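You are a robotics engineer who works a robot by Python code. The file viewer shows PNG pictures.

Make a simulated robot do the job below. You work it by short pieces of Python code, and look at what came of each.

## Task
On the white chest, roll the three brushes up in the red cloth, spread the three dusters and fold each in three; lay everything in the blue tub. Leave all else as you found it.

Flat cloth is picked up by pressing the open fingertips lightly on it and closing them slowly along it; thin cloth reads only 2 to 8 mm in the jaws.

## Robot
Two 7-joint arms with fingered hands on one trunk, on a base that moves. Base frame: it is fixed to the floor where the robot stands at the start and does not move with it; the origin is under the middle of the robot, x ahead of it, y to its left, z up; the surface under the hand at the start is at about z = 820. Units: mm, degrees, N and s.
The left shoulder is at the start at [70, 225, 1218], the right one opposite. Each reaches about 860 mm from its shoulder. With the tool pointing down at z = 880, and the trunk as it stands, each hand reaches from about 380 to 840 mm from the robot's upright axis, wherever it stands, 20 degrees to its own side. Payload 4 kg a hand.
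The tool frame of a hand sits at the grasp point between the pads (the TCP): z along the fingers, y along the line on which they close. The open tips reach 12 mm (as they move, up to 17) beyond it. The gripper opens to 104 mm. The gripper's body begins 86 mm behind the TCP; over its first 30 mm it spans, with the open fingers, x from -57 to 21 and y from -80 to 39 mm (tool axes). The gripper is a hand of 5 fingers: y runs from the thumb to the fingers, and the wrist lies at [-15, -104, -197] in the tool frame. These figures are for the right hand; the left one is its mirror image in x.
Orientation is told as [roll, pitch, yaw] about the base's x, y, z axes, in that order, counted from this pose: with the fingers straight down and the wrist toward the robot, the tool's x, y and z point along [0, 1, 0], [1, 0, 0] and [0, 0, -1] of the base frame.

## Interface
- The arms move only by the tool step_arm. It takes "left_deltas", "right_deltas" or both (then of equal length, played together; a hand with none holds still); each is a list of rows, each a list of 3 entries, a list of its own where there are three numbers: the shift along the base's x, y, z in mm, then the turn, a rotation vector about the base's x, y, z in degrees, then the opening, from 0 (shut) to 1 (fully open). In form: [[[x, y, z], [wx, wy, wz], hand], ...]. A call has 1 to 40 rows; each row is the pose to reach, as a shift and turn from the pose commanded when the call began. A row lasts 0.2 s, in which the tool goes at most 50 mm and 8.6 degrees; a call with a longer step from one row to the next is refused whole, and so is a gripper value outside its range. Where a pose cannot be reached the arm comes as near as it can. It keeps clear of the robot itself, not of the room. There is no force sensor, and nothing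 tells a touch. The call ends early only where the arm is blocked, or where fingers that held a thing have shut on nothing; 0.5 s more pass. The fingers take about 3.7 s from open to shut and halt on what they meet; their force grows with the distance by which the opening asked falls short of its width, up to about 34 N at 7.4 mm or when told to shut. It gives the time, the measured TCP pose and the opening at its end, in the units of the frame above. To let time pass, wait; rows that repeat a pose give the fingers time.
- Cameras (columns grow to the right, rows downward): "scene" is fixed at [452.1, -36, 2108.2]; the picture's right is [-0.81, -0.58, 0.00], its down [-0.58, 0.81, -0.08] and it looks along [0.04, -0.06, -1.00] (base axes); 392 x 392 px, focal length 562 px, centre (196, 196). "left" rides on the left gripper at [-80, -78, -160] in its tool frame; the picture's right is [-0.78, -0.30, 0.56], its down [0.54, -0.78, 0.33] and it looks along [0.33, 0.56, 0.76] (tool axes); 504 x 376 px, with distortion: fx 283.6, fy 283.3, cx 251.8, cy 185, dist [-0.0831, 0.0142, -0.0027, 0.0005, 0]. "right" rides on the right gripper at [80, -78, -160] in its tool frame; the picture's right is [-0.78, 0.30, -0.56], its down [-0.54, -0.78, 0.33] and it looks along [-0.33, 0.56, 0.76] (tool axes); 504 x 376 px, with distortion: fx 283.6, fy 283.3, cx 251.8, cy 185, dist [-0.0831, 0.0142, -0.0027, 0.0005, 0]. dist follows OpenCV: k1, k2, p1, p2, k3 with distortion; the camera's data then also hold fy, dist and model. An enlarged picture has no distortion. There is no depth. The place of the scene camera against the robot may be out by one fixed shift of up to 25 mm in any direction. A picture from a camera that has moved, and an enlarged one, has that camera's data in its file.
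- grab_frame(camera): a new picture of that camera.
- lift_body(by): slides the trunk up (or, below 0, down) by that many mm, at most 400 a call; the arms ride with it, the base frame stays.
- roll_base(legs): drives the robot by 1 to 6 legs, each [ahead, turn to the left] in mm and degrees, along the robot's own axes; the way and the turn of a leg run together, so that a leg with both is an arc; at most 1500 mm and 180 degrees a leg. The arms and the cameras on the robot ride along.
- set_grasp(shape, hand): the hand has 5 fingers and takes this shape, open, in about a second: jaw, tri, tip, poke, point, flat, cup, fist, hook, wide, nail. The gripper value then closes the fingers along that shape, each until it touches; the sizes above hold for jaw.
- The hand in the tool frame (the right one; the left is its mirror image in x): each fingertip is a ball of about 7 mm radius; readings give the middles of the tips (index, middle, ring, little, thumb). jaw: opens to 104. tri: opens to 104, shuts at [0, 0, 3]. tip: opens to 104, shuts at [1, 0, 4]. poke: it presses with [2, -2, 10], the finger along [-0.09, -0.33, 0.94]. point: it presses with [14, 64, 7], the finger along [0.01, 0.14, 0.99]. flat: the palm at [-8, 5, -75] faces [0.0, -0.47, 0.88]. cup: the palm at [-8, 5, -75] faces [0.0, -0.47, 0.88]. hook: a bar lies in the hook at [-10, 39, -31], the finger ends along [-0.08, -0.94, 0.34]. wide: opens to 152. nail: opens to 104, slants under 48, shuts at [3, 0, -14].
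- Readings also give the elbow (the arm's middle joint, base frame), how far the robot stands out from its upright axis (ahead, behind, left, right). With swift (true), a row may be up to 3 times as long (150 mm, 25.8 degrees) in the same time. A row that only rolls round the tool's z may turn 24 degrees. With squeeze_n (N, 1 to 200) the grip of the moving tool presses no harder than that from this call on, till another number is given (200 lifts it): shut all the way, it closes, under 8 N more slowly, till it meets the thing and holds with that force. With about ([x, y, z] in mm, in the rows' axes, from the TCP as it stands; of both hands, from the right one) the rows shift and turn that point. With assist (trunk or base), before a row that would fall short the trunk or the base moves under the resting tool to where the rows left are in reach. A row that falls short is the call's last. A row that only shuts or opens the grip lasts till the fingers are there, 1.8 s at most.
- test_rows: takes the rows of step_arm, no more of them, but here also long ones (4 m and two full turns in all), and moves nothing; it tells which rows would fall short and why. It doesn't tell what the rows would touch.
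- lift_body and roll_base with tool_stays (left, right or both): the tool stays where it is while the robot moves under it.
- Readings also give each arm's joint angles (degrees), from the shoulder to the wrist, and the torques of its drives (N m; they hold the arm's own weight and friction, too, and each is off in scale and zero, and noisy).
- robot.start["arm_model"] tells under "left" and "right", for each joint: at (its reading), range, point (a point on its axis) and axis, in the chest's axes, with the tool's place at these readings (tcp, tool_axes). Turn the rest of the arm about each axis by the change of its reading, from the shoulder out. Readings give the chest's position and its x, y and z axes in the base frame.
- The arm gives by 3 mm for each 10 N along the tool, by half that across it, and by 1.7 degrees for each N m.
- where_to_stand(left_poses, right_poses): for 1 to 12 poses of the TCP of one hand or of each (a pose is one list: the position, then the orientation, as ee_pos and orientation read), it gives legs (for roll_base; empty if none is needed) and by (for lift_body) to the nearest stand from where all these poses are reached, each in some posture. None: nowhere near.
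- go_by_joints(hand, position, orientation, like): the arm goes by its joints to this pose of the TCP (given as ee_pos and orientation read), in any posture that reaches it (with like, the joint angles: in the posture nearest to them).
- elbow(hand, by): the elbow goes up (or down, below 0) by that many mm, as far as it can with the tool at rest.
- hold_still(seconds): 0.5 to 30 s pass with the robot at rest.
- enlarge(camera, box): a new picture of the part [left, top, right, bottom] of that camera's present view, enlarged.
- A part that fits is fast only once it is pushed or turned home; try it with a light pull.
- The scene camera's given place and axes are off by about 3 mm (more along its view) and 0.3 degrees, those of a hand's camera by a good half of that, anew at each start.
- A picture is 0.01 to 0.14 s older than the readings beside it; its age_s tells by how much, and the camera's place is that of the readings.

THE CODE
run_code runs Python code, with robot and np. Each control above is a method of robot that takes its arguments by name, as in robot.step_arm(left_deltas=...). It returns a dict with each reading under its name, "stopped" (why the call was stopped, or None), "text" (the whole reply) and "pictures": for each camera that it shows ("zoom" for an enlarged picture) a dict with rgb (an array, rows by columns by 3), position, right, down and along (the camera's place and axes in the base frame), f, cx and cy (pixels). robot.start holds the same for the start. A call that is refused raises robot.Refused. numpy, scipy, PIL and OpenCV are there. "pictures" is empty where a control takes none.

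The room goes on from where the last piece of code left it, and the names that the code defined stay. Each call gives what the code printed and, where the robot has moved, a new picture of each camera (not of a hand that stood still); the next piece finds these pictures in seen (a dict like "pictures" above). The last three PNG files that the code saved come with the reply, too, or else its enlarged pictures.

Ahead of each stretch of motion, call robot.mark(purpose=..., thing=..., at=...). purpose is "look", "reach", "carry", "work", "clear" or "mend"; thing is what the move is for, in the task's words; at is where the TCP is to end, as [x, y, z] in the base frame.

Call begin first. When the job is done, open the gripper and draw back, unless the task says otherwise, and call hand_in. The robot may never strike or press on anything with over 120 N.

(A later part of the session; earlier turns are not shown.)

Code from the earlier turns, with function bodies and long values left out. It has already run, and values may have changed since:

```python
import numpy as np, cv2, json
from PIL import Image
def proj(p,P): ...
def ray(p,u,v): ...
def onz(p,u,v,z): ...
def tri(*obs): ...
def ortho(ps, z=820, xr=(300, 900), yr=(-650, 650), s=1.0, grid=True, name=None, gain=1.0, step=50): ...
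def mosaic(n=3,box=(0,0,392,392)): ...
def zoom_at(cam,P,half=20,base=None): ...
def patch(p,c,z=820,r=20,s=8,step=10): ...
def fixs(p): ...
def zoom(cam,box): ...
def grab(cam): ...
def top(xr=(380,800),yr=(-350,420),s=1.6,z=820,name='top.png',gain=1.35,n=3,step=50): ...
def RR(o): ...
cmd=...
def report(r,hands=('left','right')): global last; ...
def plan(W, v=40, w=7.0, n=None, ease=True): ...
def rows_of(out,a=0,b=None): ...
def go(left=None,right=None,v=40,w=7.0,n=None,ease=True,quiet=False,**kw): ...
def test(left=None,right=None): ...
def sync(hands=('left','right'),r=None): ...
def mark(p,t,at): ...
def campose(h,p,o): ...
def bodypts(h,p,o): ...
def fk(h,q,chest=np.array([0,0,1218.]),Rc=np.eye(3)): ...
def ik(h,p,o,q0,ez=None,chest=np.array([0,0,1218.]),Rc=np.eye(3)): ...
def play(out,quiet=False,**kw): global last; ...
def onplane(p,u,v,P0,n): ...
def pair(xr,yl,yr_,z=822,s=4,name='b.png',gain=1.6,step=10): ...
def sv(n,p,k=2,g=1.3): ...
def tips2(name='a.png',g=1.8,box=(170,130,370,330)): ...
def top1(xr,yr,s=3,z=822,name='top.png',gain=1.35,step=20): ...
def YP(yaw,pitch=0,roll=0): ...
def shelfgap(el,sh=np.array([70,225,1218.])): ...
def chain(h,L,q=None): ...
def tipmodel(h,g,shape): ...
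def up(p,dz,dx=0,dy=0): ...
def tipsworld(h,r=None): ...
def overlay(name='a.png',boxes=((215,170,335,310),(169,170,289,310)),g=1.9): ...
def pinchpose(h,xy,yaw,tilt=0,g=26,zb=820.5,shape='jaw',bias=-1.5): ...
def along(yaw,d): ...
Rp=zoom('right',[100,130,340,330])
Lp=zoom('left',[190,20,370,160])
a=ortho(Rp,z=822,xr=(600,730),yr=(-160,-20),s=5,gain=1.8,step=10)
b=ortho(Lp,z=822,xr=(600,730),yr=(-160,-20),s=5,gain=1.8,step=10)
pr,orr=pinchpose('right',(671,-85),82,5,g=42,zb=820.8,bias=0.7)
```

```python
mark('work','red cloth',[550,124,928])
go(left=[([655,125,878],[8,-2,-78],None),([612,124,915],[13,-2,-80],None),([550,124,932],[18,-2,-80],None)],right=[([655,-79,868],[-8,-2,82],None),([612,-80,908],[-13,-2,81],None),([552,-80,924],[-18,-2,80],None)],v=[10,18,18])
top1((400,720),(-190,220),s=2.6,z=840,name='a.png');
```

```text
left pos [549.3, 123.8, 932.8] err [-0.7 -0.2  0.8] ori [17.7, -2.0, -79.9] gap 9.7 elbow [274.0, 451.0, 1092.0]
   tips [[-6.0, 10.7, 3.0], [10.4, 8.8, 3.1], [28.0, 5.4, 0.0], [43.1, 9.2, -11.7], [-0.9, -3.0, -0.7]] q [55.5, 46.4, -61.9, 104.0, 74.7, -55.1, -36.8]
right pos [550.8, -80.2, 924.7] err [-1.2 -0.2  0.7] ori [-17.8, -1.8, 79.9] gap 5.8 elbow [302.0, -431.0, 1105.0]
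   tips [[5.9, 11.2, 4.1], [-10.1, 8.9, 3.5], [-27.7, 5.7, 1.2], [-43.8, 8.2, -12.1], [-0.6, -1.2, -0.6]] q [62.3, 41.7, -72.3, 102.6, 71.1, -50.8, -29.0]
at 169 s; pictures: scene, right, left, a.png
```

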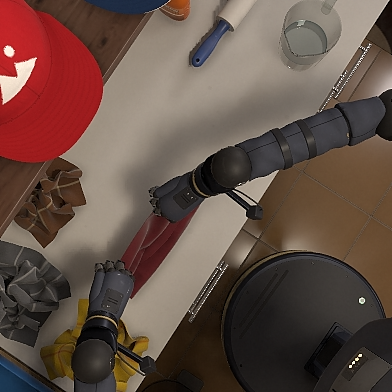

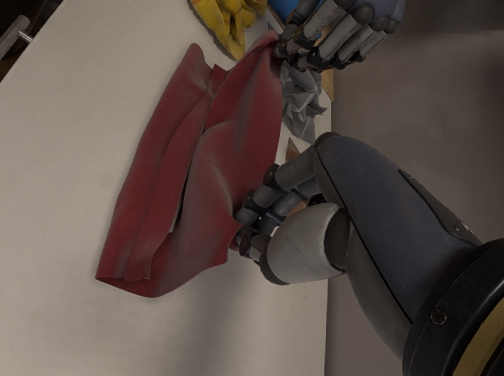

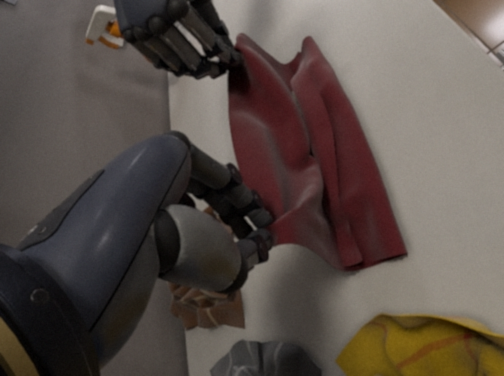

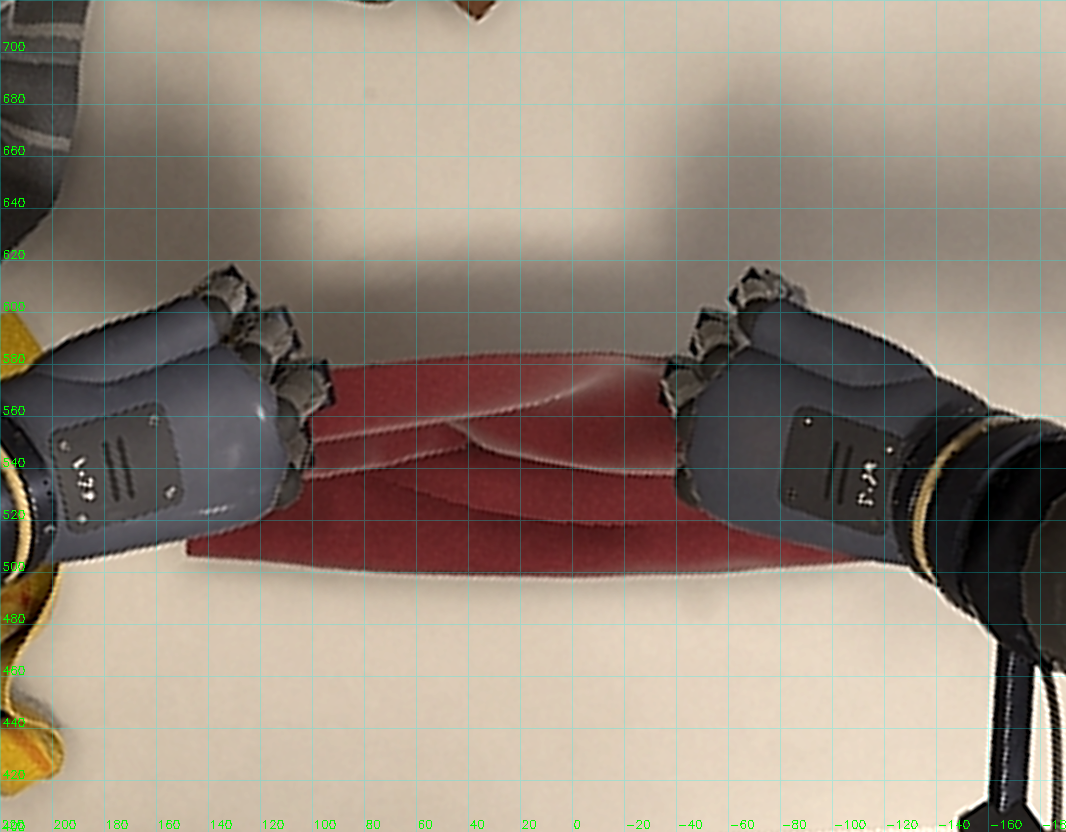

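```python
mark('work','red cloth',[444,128,848])
go(left=[([490,127,908],[35,-2,-82],None),([446,128,850],[48,-2,-84],None)],right=[([496,-84,903],[-35,-2,82],None),([454,-85,850],[-48,-2,84],None)],v=14,w=5)
top1((380,660),(-190,220),s=2.8,z=840,name='a.png');
```

```text
left pos [445.2, 128.0, 850.8] err [-0.8  0.   0.8] ori [48.1, -2.0, -84.0] gap 9.7 elbow [145.0, 489.0, 1036.0]
   tips [[-6.2, 10.8, 3.2], [10.4, 8.8, 3.1], [28.0, 5.4, 0.0], [43.1, 9.2, -11.7], [-0.9, -3.0, -0.7]] q [19.2, 56.1, -60.3, 126.6, 5.2, -32.7, -15.2]
right pos [452.7, -84.5, 851.1] err [-1.3  0.5  1.1] ori [-48.0, -2.3, 84.0] gap 5.8 elbow [186.0, -465.0, 1024.0]
   tips [[5.9, 11.2, 4.1], [-10.1, 8.9, 3.5], [-26.7, 4.4, 0.9], [-43.8, 8.2, -12.1], [-0.6, -1.2, -0.6]] q [29.3, 49.7, -71.0, 124.8, 0.3, -38.8, -8.0]
at 171 s; pictures: scene, right, left, a.png
```

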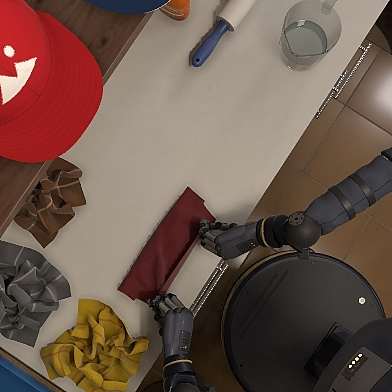

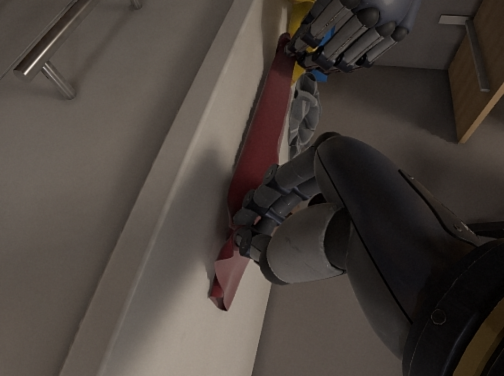

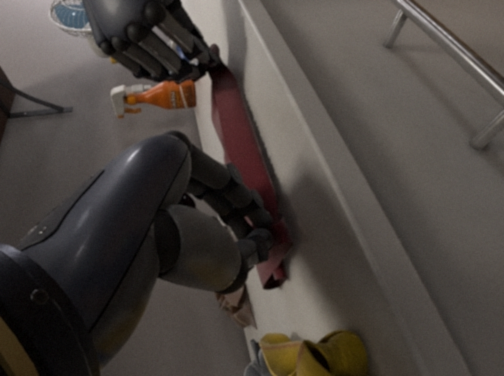

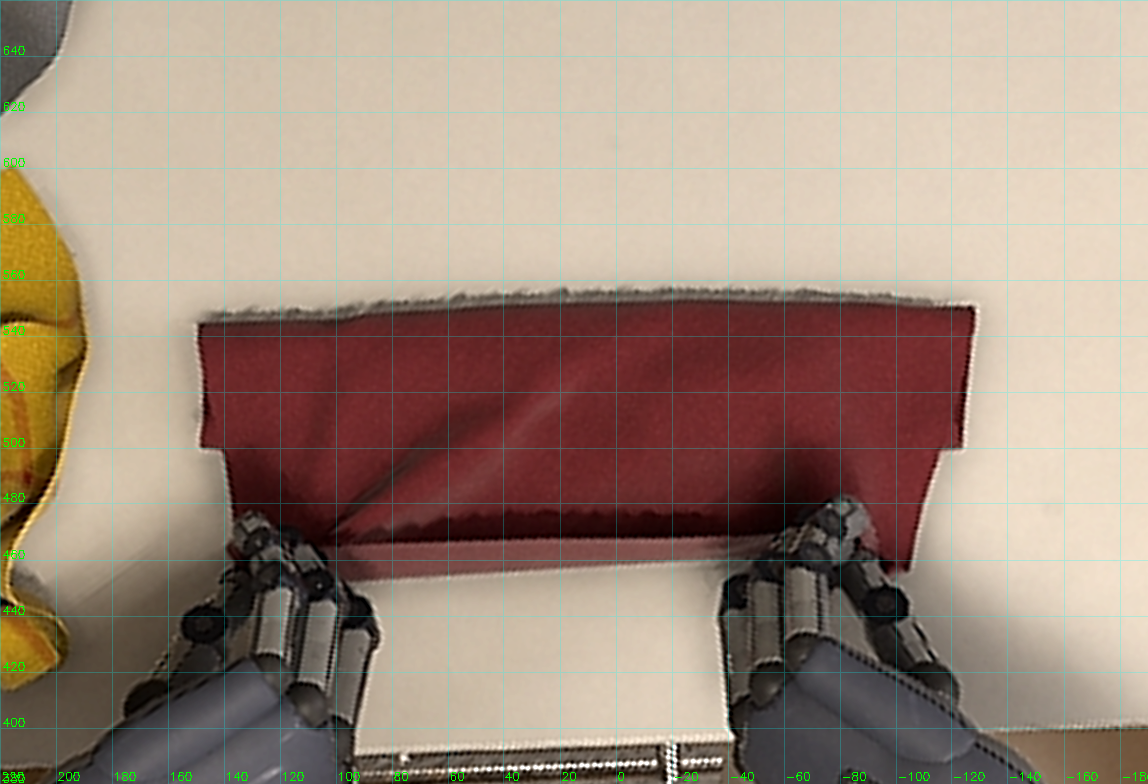

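```python
mark('work','red cloth',[444,128,838])
go(left=[([444,128,839],[52,-2,-84],None)],right=[([450,-85,839],[-52,-2,84],None)],v=6,quiet=True)
mark('clear','red cloth',[440,135,880])
go(left=[([443,129,840],None,24),([436,133,878],[45,-2,-80],34)],right=[([449,-86,840],None,24),([442,-92,878],[-45,-2,80],34)],v=12,quiet=True)
mark('reach','roll with the brushes',[526,8,875])
go(left=[([470,95,900],[20,-2,-40],55),([526,8,872],[0,-1,0],68)],right=[([450,-160,905],[-22,-2,55],None),([470,-230,910],[0,0,30],None)],v=25,w=8)
top1((400,640),(-190,220),s=2.8,z=835,name='a.png'); sv('b.png',grab('right'),k=2,g=1.7); sv('c.png',grab('left'),k=2,g=1.8)
```

```text
left pos [525.4, 7.8, 872.7] err [-0.6 -0.2  0.7] ori [-0.1, -0.9, -0.1] gap 65.3 elbow [251.0, 253.0, 943.0]
   tips [[-5.8, 40.7, 3.8], [11.2, 40.9, 4.3], [27.8, 41.7, 0.0], [42.2, 42.4, -12.0], [0.2, -41.8, 2.4]] q [30.9, 7.5, -47.2, 103.2, 0.0, -92.9, 47.7]
right pos [469.1, -230.8, 910.7] err [-0.9 -0.8  0.7] ori [-0.1, -0.1, 29.9] gap 33.8 elbow [169.0, -518.0, 1103.0]
   tips [[6.6, 23.4, 3.9], [-10.9, 23.7, 4.3], [-27.3, 23.7, 0.6], [-43.2, 26.0, -12.4], [-0.9, -24.6, 2.6]] q [36.1, 65.2, -49.3, 122.7, 54.0, -57.5, 23.2]
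at 178 s; pictures: scene, right, left, a.png, b.png, c.png
```

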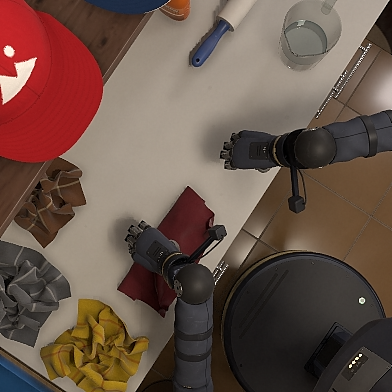

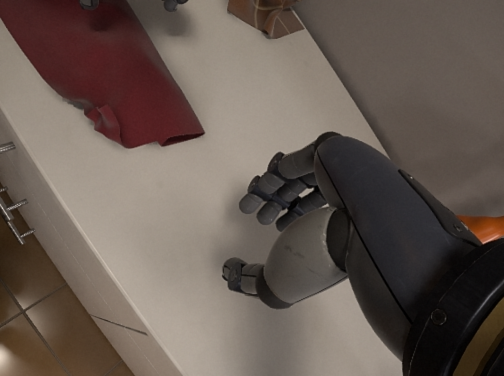

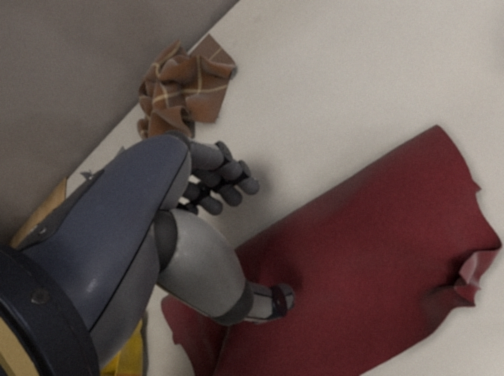

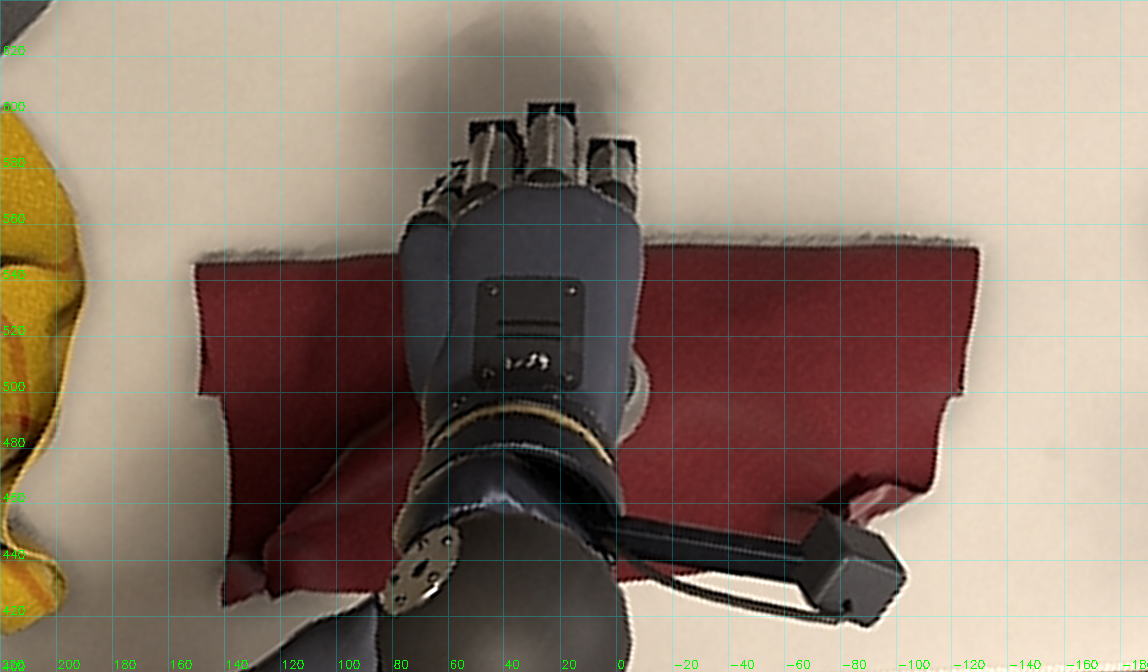

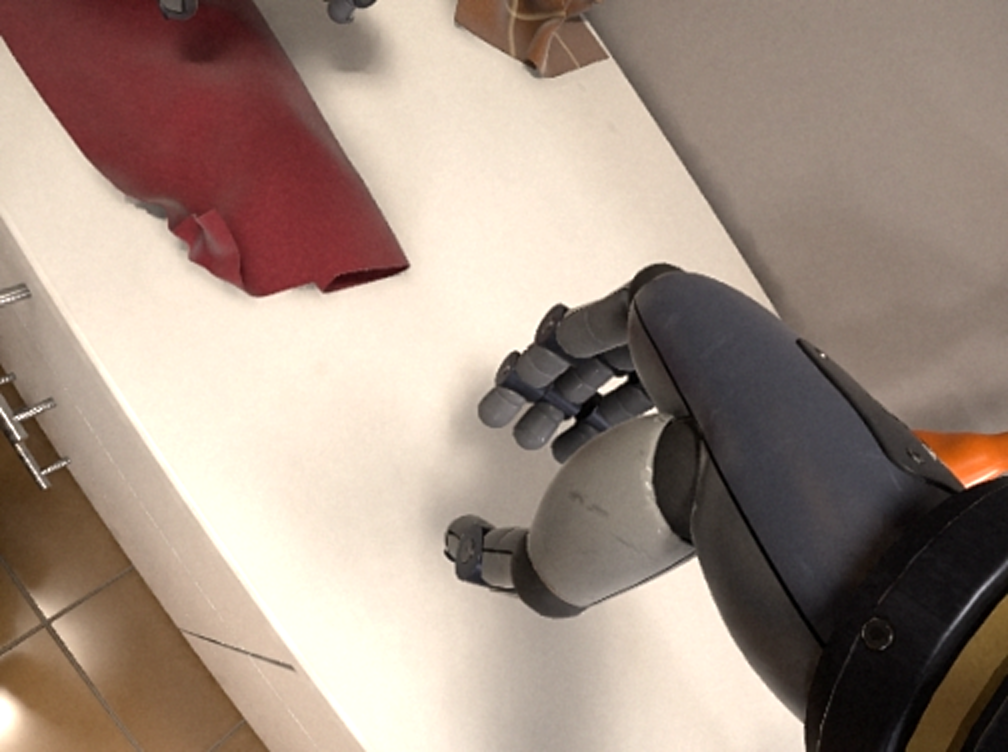

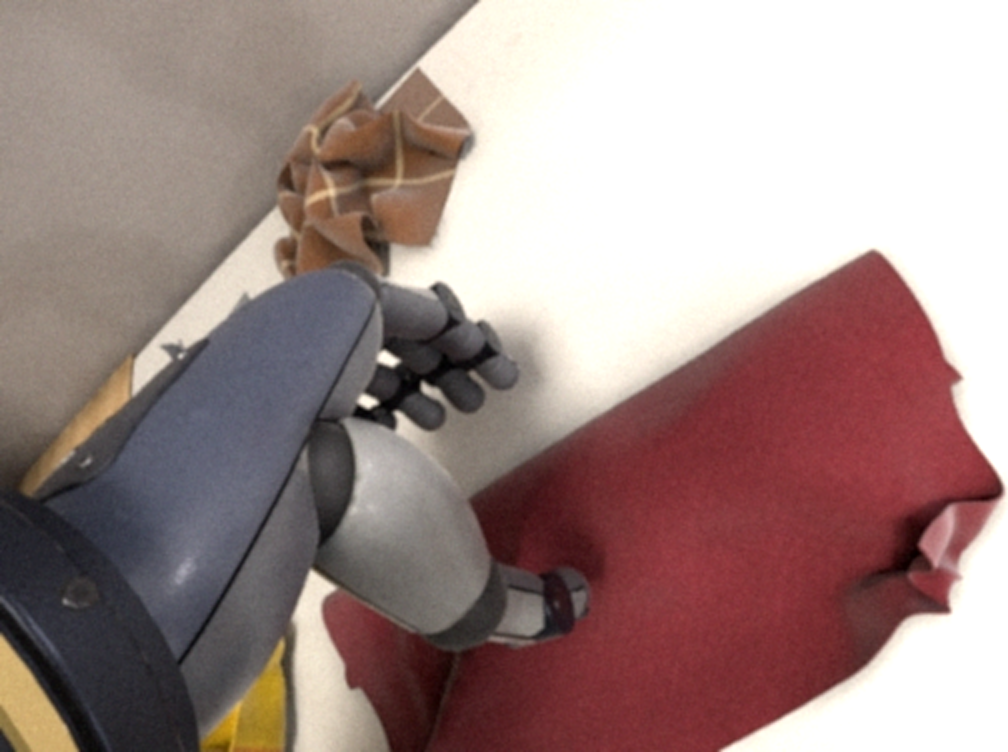

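```python
mark('reach','roll with the brushes',[531,8,833])
go(left=[([532,8,833],[0,-1,0],68)],v=12)
mark('work','roll with the brushes',[520,8,833])
go(left=[([521,8,832.5],None,30)],n=9,ease=False,squeeze_n=10)
sv('b.png',zoom('right',[0,0,260,190]),k=2,g=1.7); sv('c.png',zoom('left',[180,100,504,376]),k=2,g=1.8)
```

```text
left pos [530.9, 8.1, 833.6] err [-1.1  0.1  0.6] ori [0.1, -0.8, -0.1] gap 65.3 elbow [239.0, 255.0, 936.1]
   tips [[-5.8, 40.7, 3.8], [11.2, 40.9, 4.3], [27.8, 41.7, 0.0], [42.2, 42.4, -12.0], [0.2, -41.8, 2.4]] q [28.6, 7.9, -48.1, 98.4, -1.7, -86.5, 48.6]
left pos [520.3, 7.4, 834.8] err [-0.7 -0.6  2.3] ori [0.0, -1.0, -0.2] gap 38.0 elbow [233.0, 257.0, 933.0]
   tips [[-6.0, 25.8, 4.2], [10.6, 25.6, 3.5], [27.3, 23.4, 0.3], [42.7, 22.9, -12.2], [-0.9, -25.9, 2.4]] q [27.4, 8.2, -48.5, 100.6, -2.5, -87.4, 49.0]
at 183 s; pictures: scene, left, b.png, c.png
```

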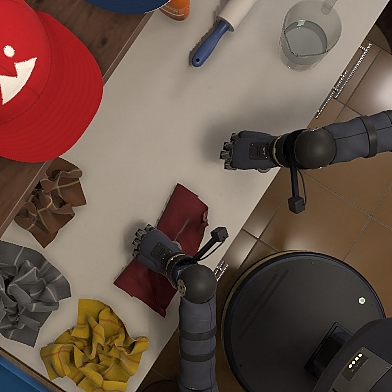

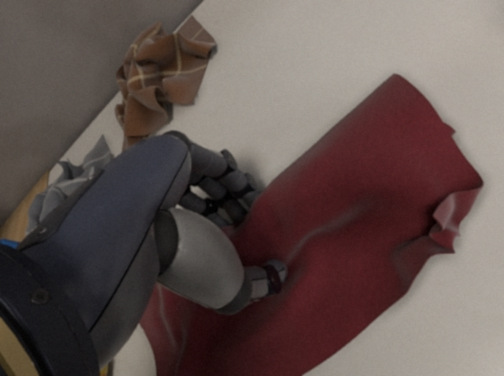

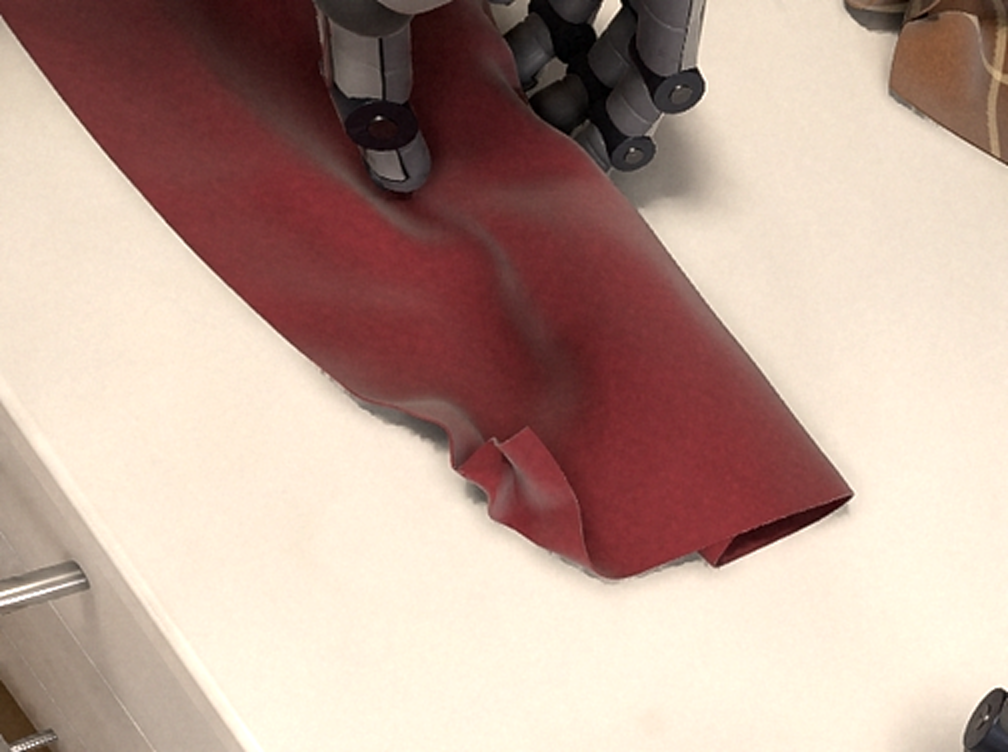

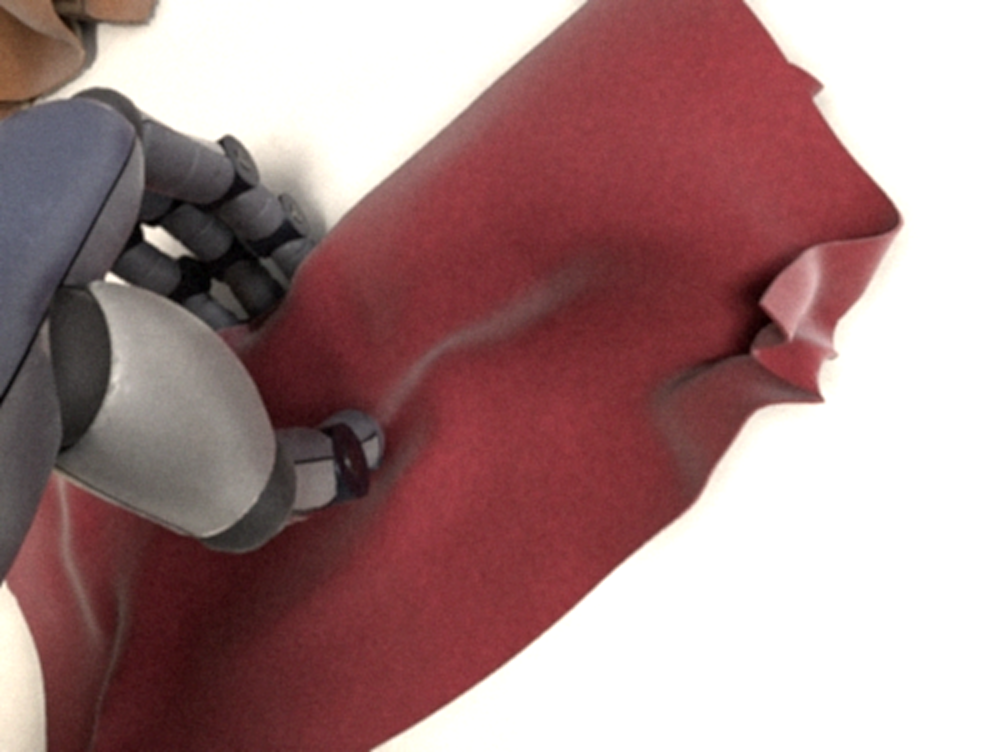

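```python
go(left=[([521,8,830.5],[0,-3,0],10)],n=4,ease=False,squeeze_n=14)
mark('work','roll with the brushes',[560,8,895])
go(left=[([523,8,852],[0,0,0],None),([555,8,897],[0,25,0],None)],v=[7,12],w=5)
sv('b.png',zoom('right',[0,0,260,190]),k=2,g=1.7); sv('c.png',zoom('left',[180,100,504,376]),k=2,g=1.8)
```

```text
left pos [519.9, 7.4, 834.6] err [-1.1 -0.6  4.1] ori [0.0, -3.4, -0.3] gap 37.1 elbow [228.0, 261.0, 930.0]
   tips [[-6.0, 25.8, 4.2], [10.4, 26.7, 4.4], [27.3, 23.4, 0.3], [42.7, 22.9, -12.2], [-1.3, -25.2, 3.0]] q [26.5, 8.9, -49.4, 101.6, -4.7, -85.7, 50.0]
['stopped in row 7 (left hand): the held thing left the tool; the commanded pose is now the measured one']
left pos [530.0, 7.5, 869.7] err [-25.   -0.5 -27.3] ori [0.1, 10.4, 0.1] gap 13.0 elbow [287.0, 254.0, 971.0]
   tips [[-5.5, 11.5, 3.6], [11.1, 15.3, 3.1], [28.9, 16.5, 0.1], [41.8, 15.5, -12.0], [-0.5, -12.8, 3.0]] q [39.0, 7.6, -48.4, 95.0, 14.3, -97.5, 49.2]
Traceback (most recent call last):
  File "code56", line 4, in <module>
    go(left=[([523,8,852],[0,0,0],None),([555,8,897],[0,25,0],None)],v=[7,12],w=5)
    ~~^^^^^^^^^^^^^^^^^^^^^^^^^^^^^^^^^^^^^^^^^^^^^^^^^^^^^^^^^^^^^^^^^^^^^^^^^^^^
  File "code6", line 75, in go
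    return play(plan(W,v,w,n,ease),quiet,**kw)
  File "code21", line 11, in play
    r2=dict(r); r2['stopped']=None; report(r2,list(out)); sync(list(out),r); raise RuntimeError('stopped')
                                                                             ^^^^^^^^^^^^^^^^^^^^^^^^^^^^^
RuntimeError: stopped
at 186 s; pictures: scene, left
```

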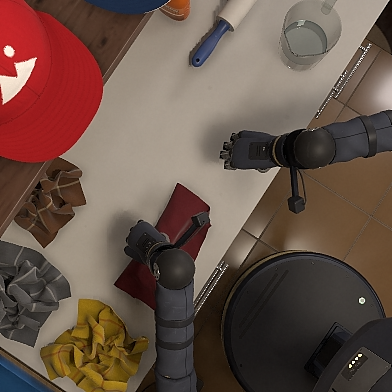

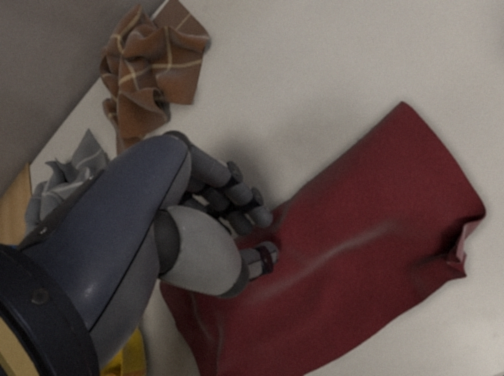

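```python
top1((400,640),(-190,220),s=2.8,z=830,name='a.png'); sv('b.png',zoom('right',[0,0,260,190]),k=2,g=2.0); sv('c.png',zoom('left',[150,90,504,376]),k=2,g=2.2)
```

```text
at 186 s; pictures: a.png, b.png, c.png
```

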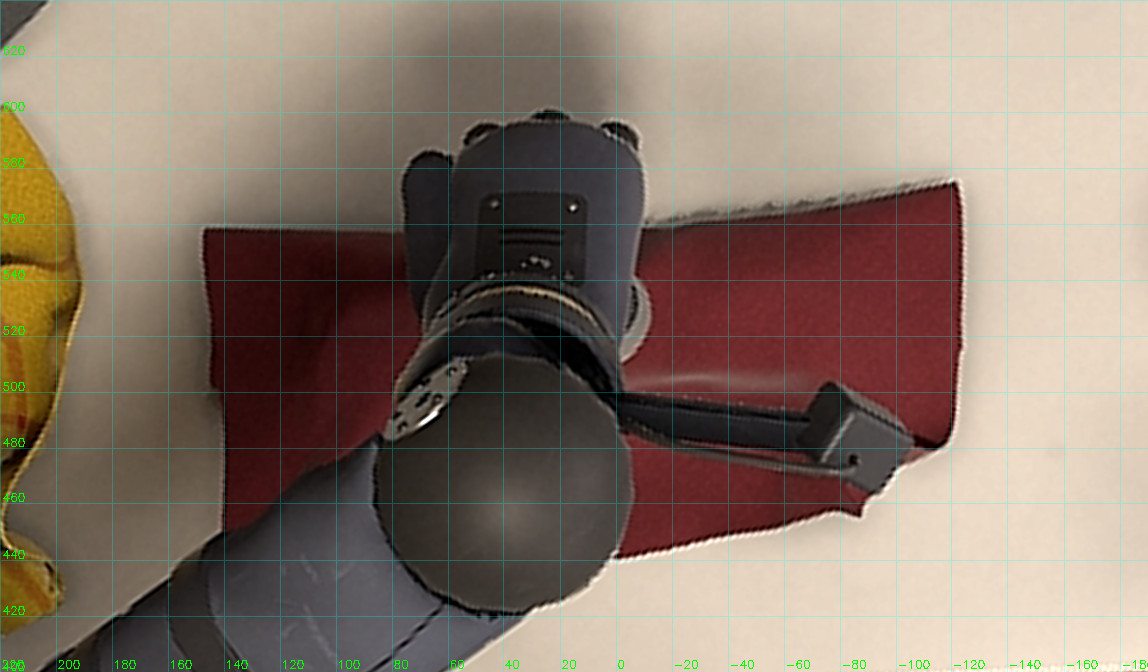

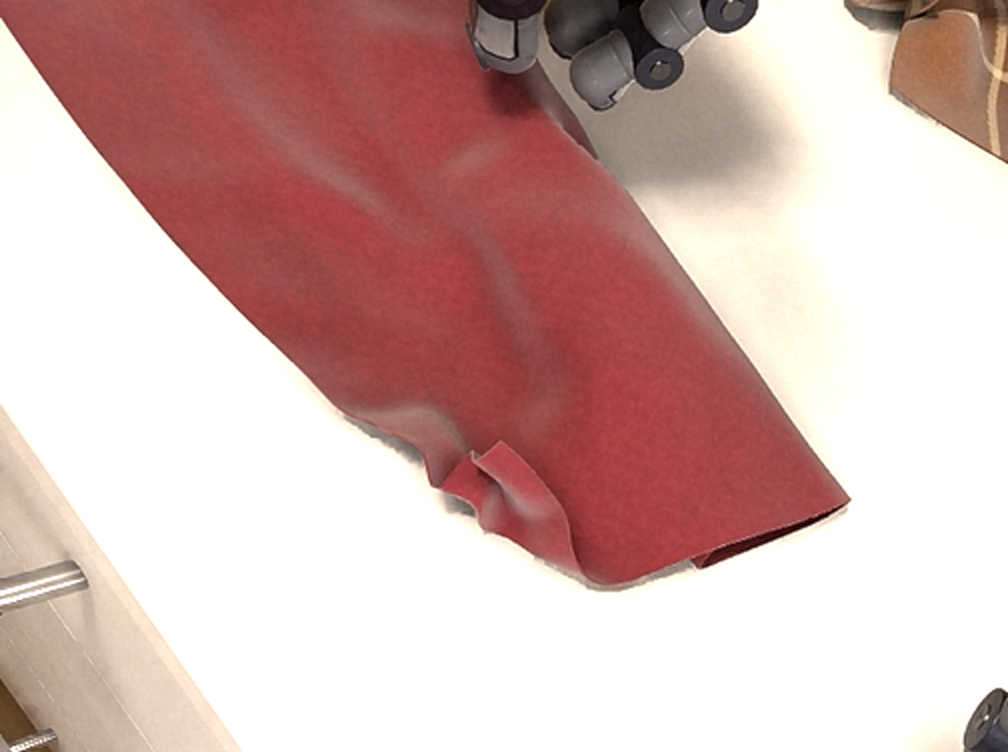

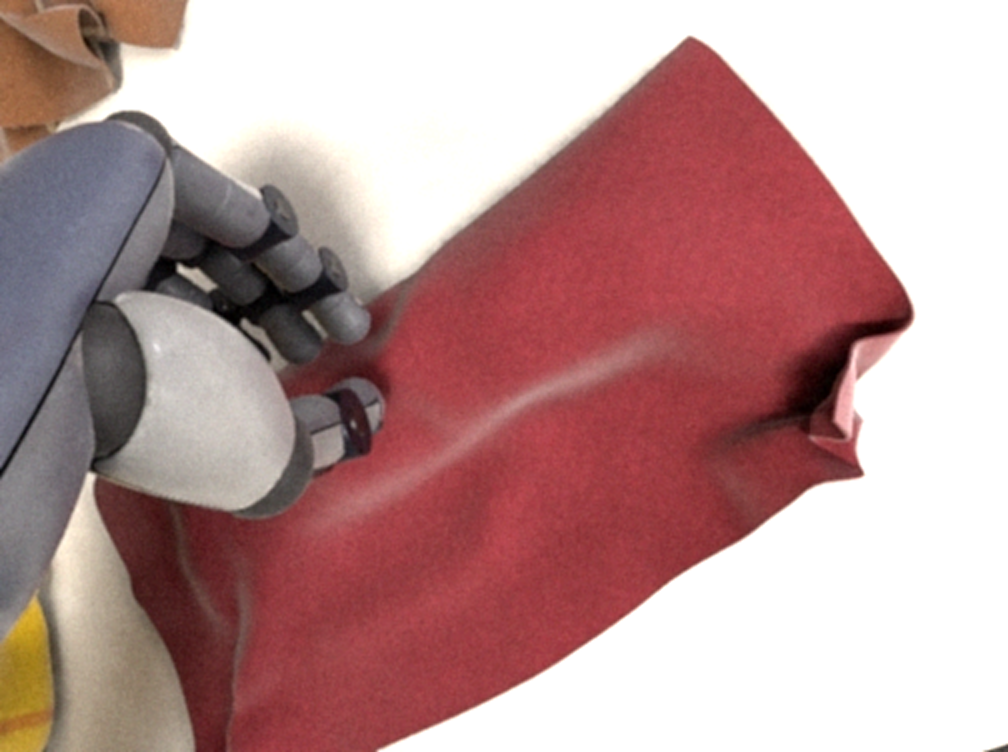

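```python
pl,ol=pinchpose('left',(529,120),0,0,g=66,zb=821.3,bias=0.4); pr,orr=pinchpose('right',(542,-96),5,0,g=66,zb=821.3,bias=0.4)
cmd['left']['g']=13/104
mark('mend','roll with the brushes',pl)
go(left=[(up(pl,38,0,-20),ol,50),(up(pl,26),ol,66),(pl,ol,66)],right=[(up(pr,48,-15,-35),[0,0,12],55),(up(pr,26),orr,66),(pr,orr,66)],v=[25,20,9])
overlay('b.png',boxes=((190,120,400,340),(104,120,314,340)))
mark('work','roll with the brushes',pl)
go(left=[(None,None,0)],right=[(None,None,0)],n=16,ease=False,squeeze_n=14)
tips2('a.png',box=(170,90,450,350))
```

```text
left pos [528.6, 123.7, 832.2] err [-0.3  0.7  0.3] ori [0.1, -0.4, -0.1] gap 64.6 elbow [221.0, 364.0, 960.0]
   tips [[-5.7, 39.6, 3.9], [11.2, 41.0, 4.5], [27.9, 39.9, 0.4], [42.3, 42.2, -12.9], [-0.7, -40.5, 2.8]] q [27.4, 27.5, -45.5, 107.7, 11.3, -80.9, 48.8]
right pos [541.4, -99.2, 832.8] err [-0.7 -0.2  0.9] ori [-0.1, -0.4, 5.0] gap 64.4 elbow [258.0, -374.0, 993.0]
   tips [[5.9, 40.2, 4.0], [-11.6, 39.5, 4.3], [-26.9, 39.8, 1.4], [-42.9, 43.0, -11.9], [0.3, -41.5, 3.0]] q [37.7, 29.7, -57.6, 103.9, 17.6, -76.3, 53.5]
left [[568.2 117.9 828.6]
 [569.6 134.8 828. ]
 [488.1 123.1 829.1]]
right [[ 581.   -89.8  829.1]
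 [ 581.8 -107.3  828.8]
 [ 500.1 -102.5  829.5]]
left pos [528.6, 123.6, 832.4] err [-0.3  0.6  0.5] ori [0.1, -0.4, -0.1] gap 13.7 elbow [221.0, 364.0, 960.0]
   tips [[-6.1, 12.7, 3.6], [11.3, 12.1, 3.7], [27.9, 9.8, 0.3], [43.3, 11.3, -12.0], [-1.1, -3.3, -0.6]] q [27.4, 27.5, -45.5, 107.8, 11.3, -80.9, 48.8]
right pos [541.4, -99.2, 832.9] err [-0.7 -0.2  1. ] ori [-0.1, -0.5, 5.0] gap 12.2 elbow [258.0, -374.0, 993.0]
   tips [[5.9, 14.7, 3.3], [-11.4, 13.0, 3.1], [-26.2, 9.3, 0.0], [-42.8, 11.7, -12.2], [0.9, -1.4, -0.1]] q [37.7, 29.7, -57.6, 103.9, 17.6, -76.3, 53.5]
at 196 s; pictures: scene, right, left, b.png, a.png
```

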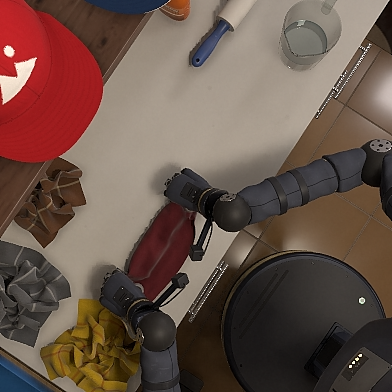

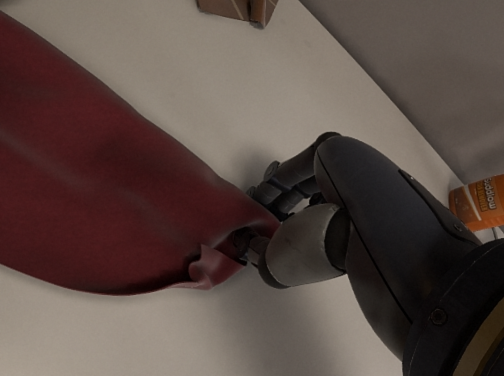

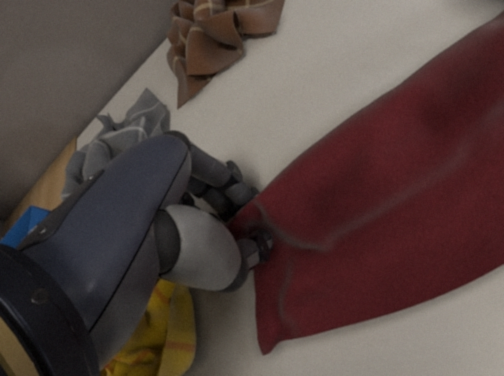

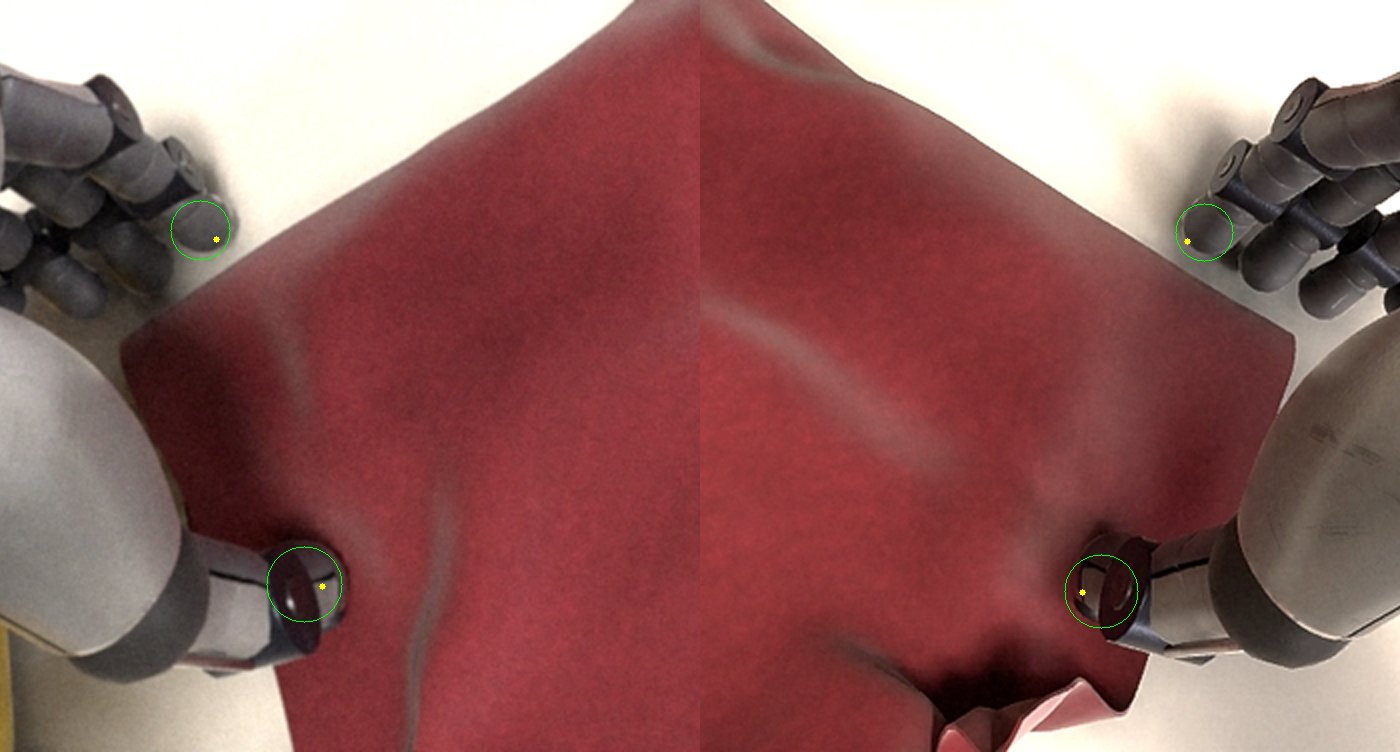

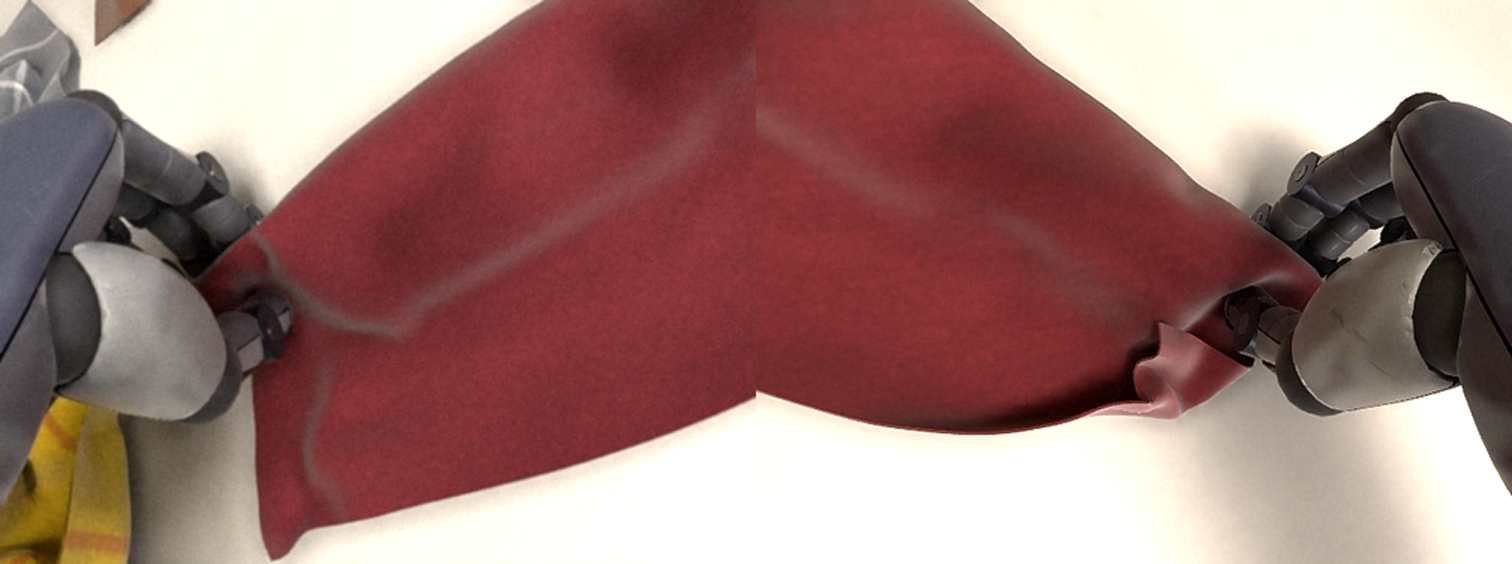

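```python
mark('work','roll with the brushes',[565,122,905])
go(left=[([536,122,860],[0,-4,0],None),([565,121,908],[0,-15,0],None)],right=[([545,-98,860],[0,-4,3],None),([567,-98,908],[0,-15,0],None)],v=[8,12])
tips2('a.png',box=(170,60,490,376))
```

```text
left pos [565.1, 121.4, 907.8] err [ 0.1  0.4 -0.2] ori [-0.1, -15.1, 0.0] gap 6.5 elbow [233.0, 369.0, 969.0]
   tips [[-6.6, 11.6, 3.6], [10.9, 10.6, 4.3], [27.7, 6.1, 0.5], [42.7, 8.2, -12.6], [-1.7, -4.3, 1.5]] q [30.5, 28.4, -44.9, 113.9, 3.2, -78.8, 50.8]
right pos [566.1, -98.2, 908.8] err [-0.9 -0.2  0.8] ori [-0.3, -15.0, -0.3] gap 9.2 elbow [266.0, -374.0, 998.0]
   tips [[5.7, 13.0, 4.3], [-11.5, 10.5, 2.8], [-27.2, 7.6, 0.3], [-42.2, 8.9, -12.2], [2.2, -2.7, -0.2]] q [39.6, 29.7, -56.8, 112.2, 4.8, -80.9, 60.7]
at 200 s; pictures: scene, right, left, a.png
```

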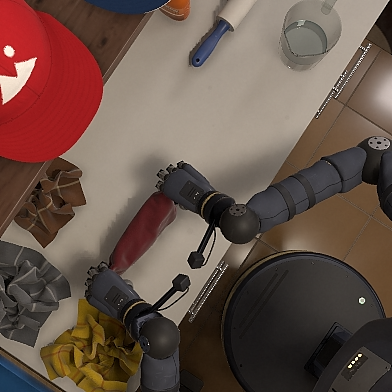

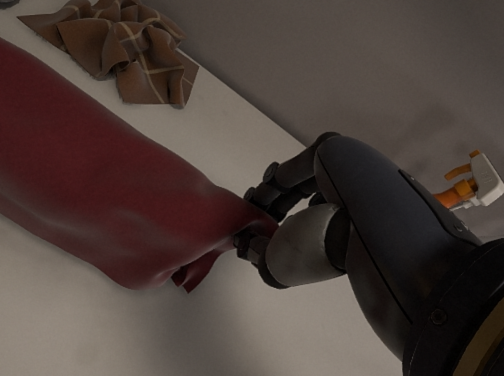

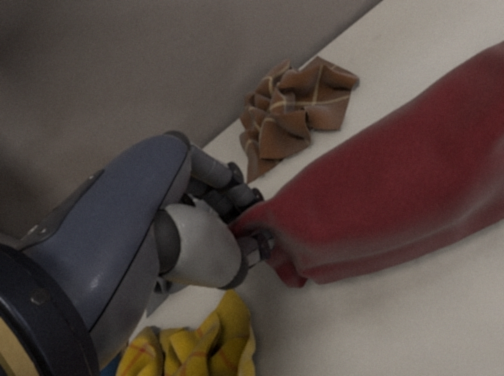

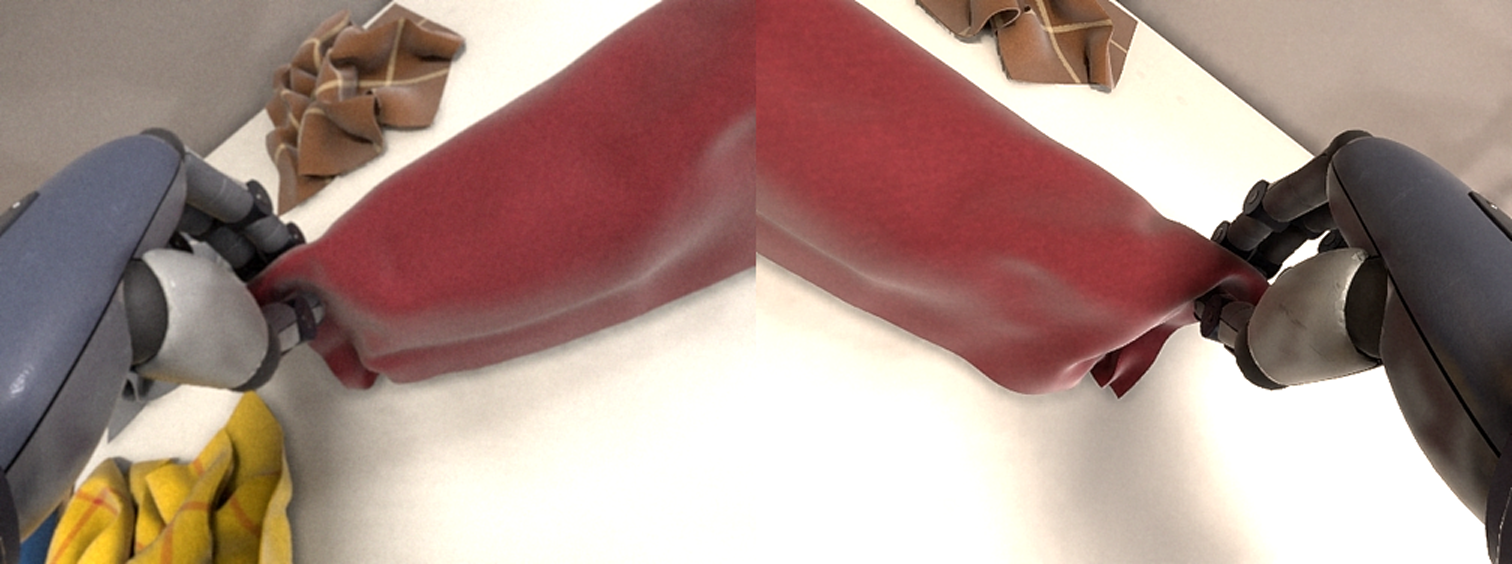

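```python
mark('work','roll with the brushes',[490,121,836])
go(left=[([552,121,888],[0,-15,0],None),([520,121,858],[0,-8,0],None),([492,121,836],[0,0,0],None)],right=[([553,-98,888],[0,-15,0],None),([521,-98,858],[0,-8,0],None),([493,-98,836],[0,0,0],None)],v=9)
tips2('a.png',box=(170,60,490,376)); top1((400,640),(-190,220),s=2.8,z=830,name='b.png');
```

```text
left pos [491.6, 121.4, 837.0] err [-0.4  0.4  1. ] ori [0.0, 0.0, 0.0] gap 6.5 elbow [204.0, 375.0, 956.0]
   tips [[-6.6, 11.6, 3.6], [10.9, 10.6, 4.3], [27.7, 6.1, 0.5], [42.7, 8.2, -12.6], [-1.7, -4.3, 1.5]] q [24.2, 29.5, -46.3, 115.1, 9.9, -84.6, 51.5]
right pos [491.8, -98.2, 836.5] err [-1.2 -0.2  0.5] ori [-0.2, 0.0, -0.2] gap 9.2 elbow [238.0, -380.0, 981.0]
   tips [[5.7, 13.0, 4.3], [-11.5, 10.5, 2.8], [-27.2, 7.6, 0.3], [-42.2, 8.9, -12.2], [2.2, -2.7, -0.2]] q [33.2, 30.8, -58.3, 113.5, 12.2, -85.1, 61.4]
at 203 s; pictures: scene, right, left, a.png, b.png
```

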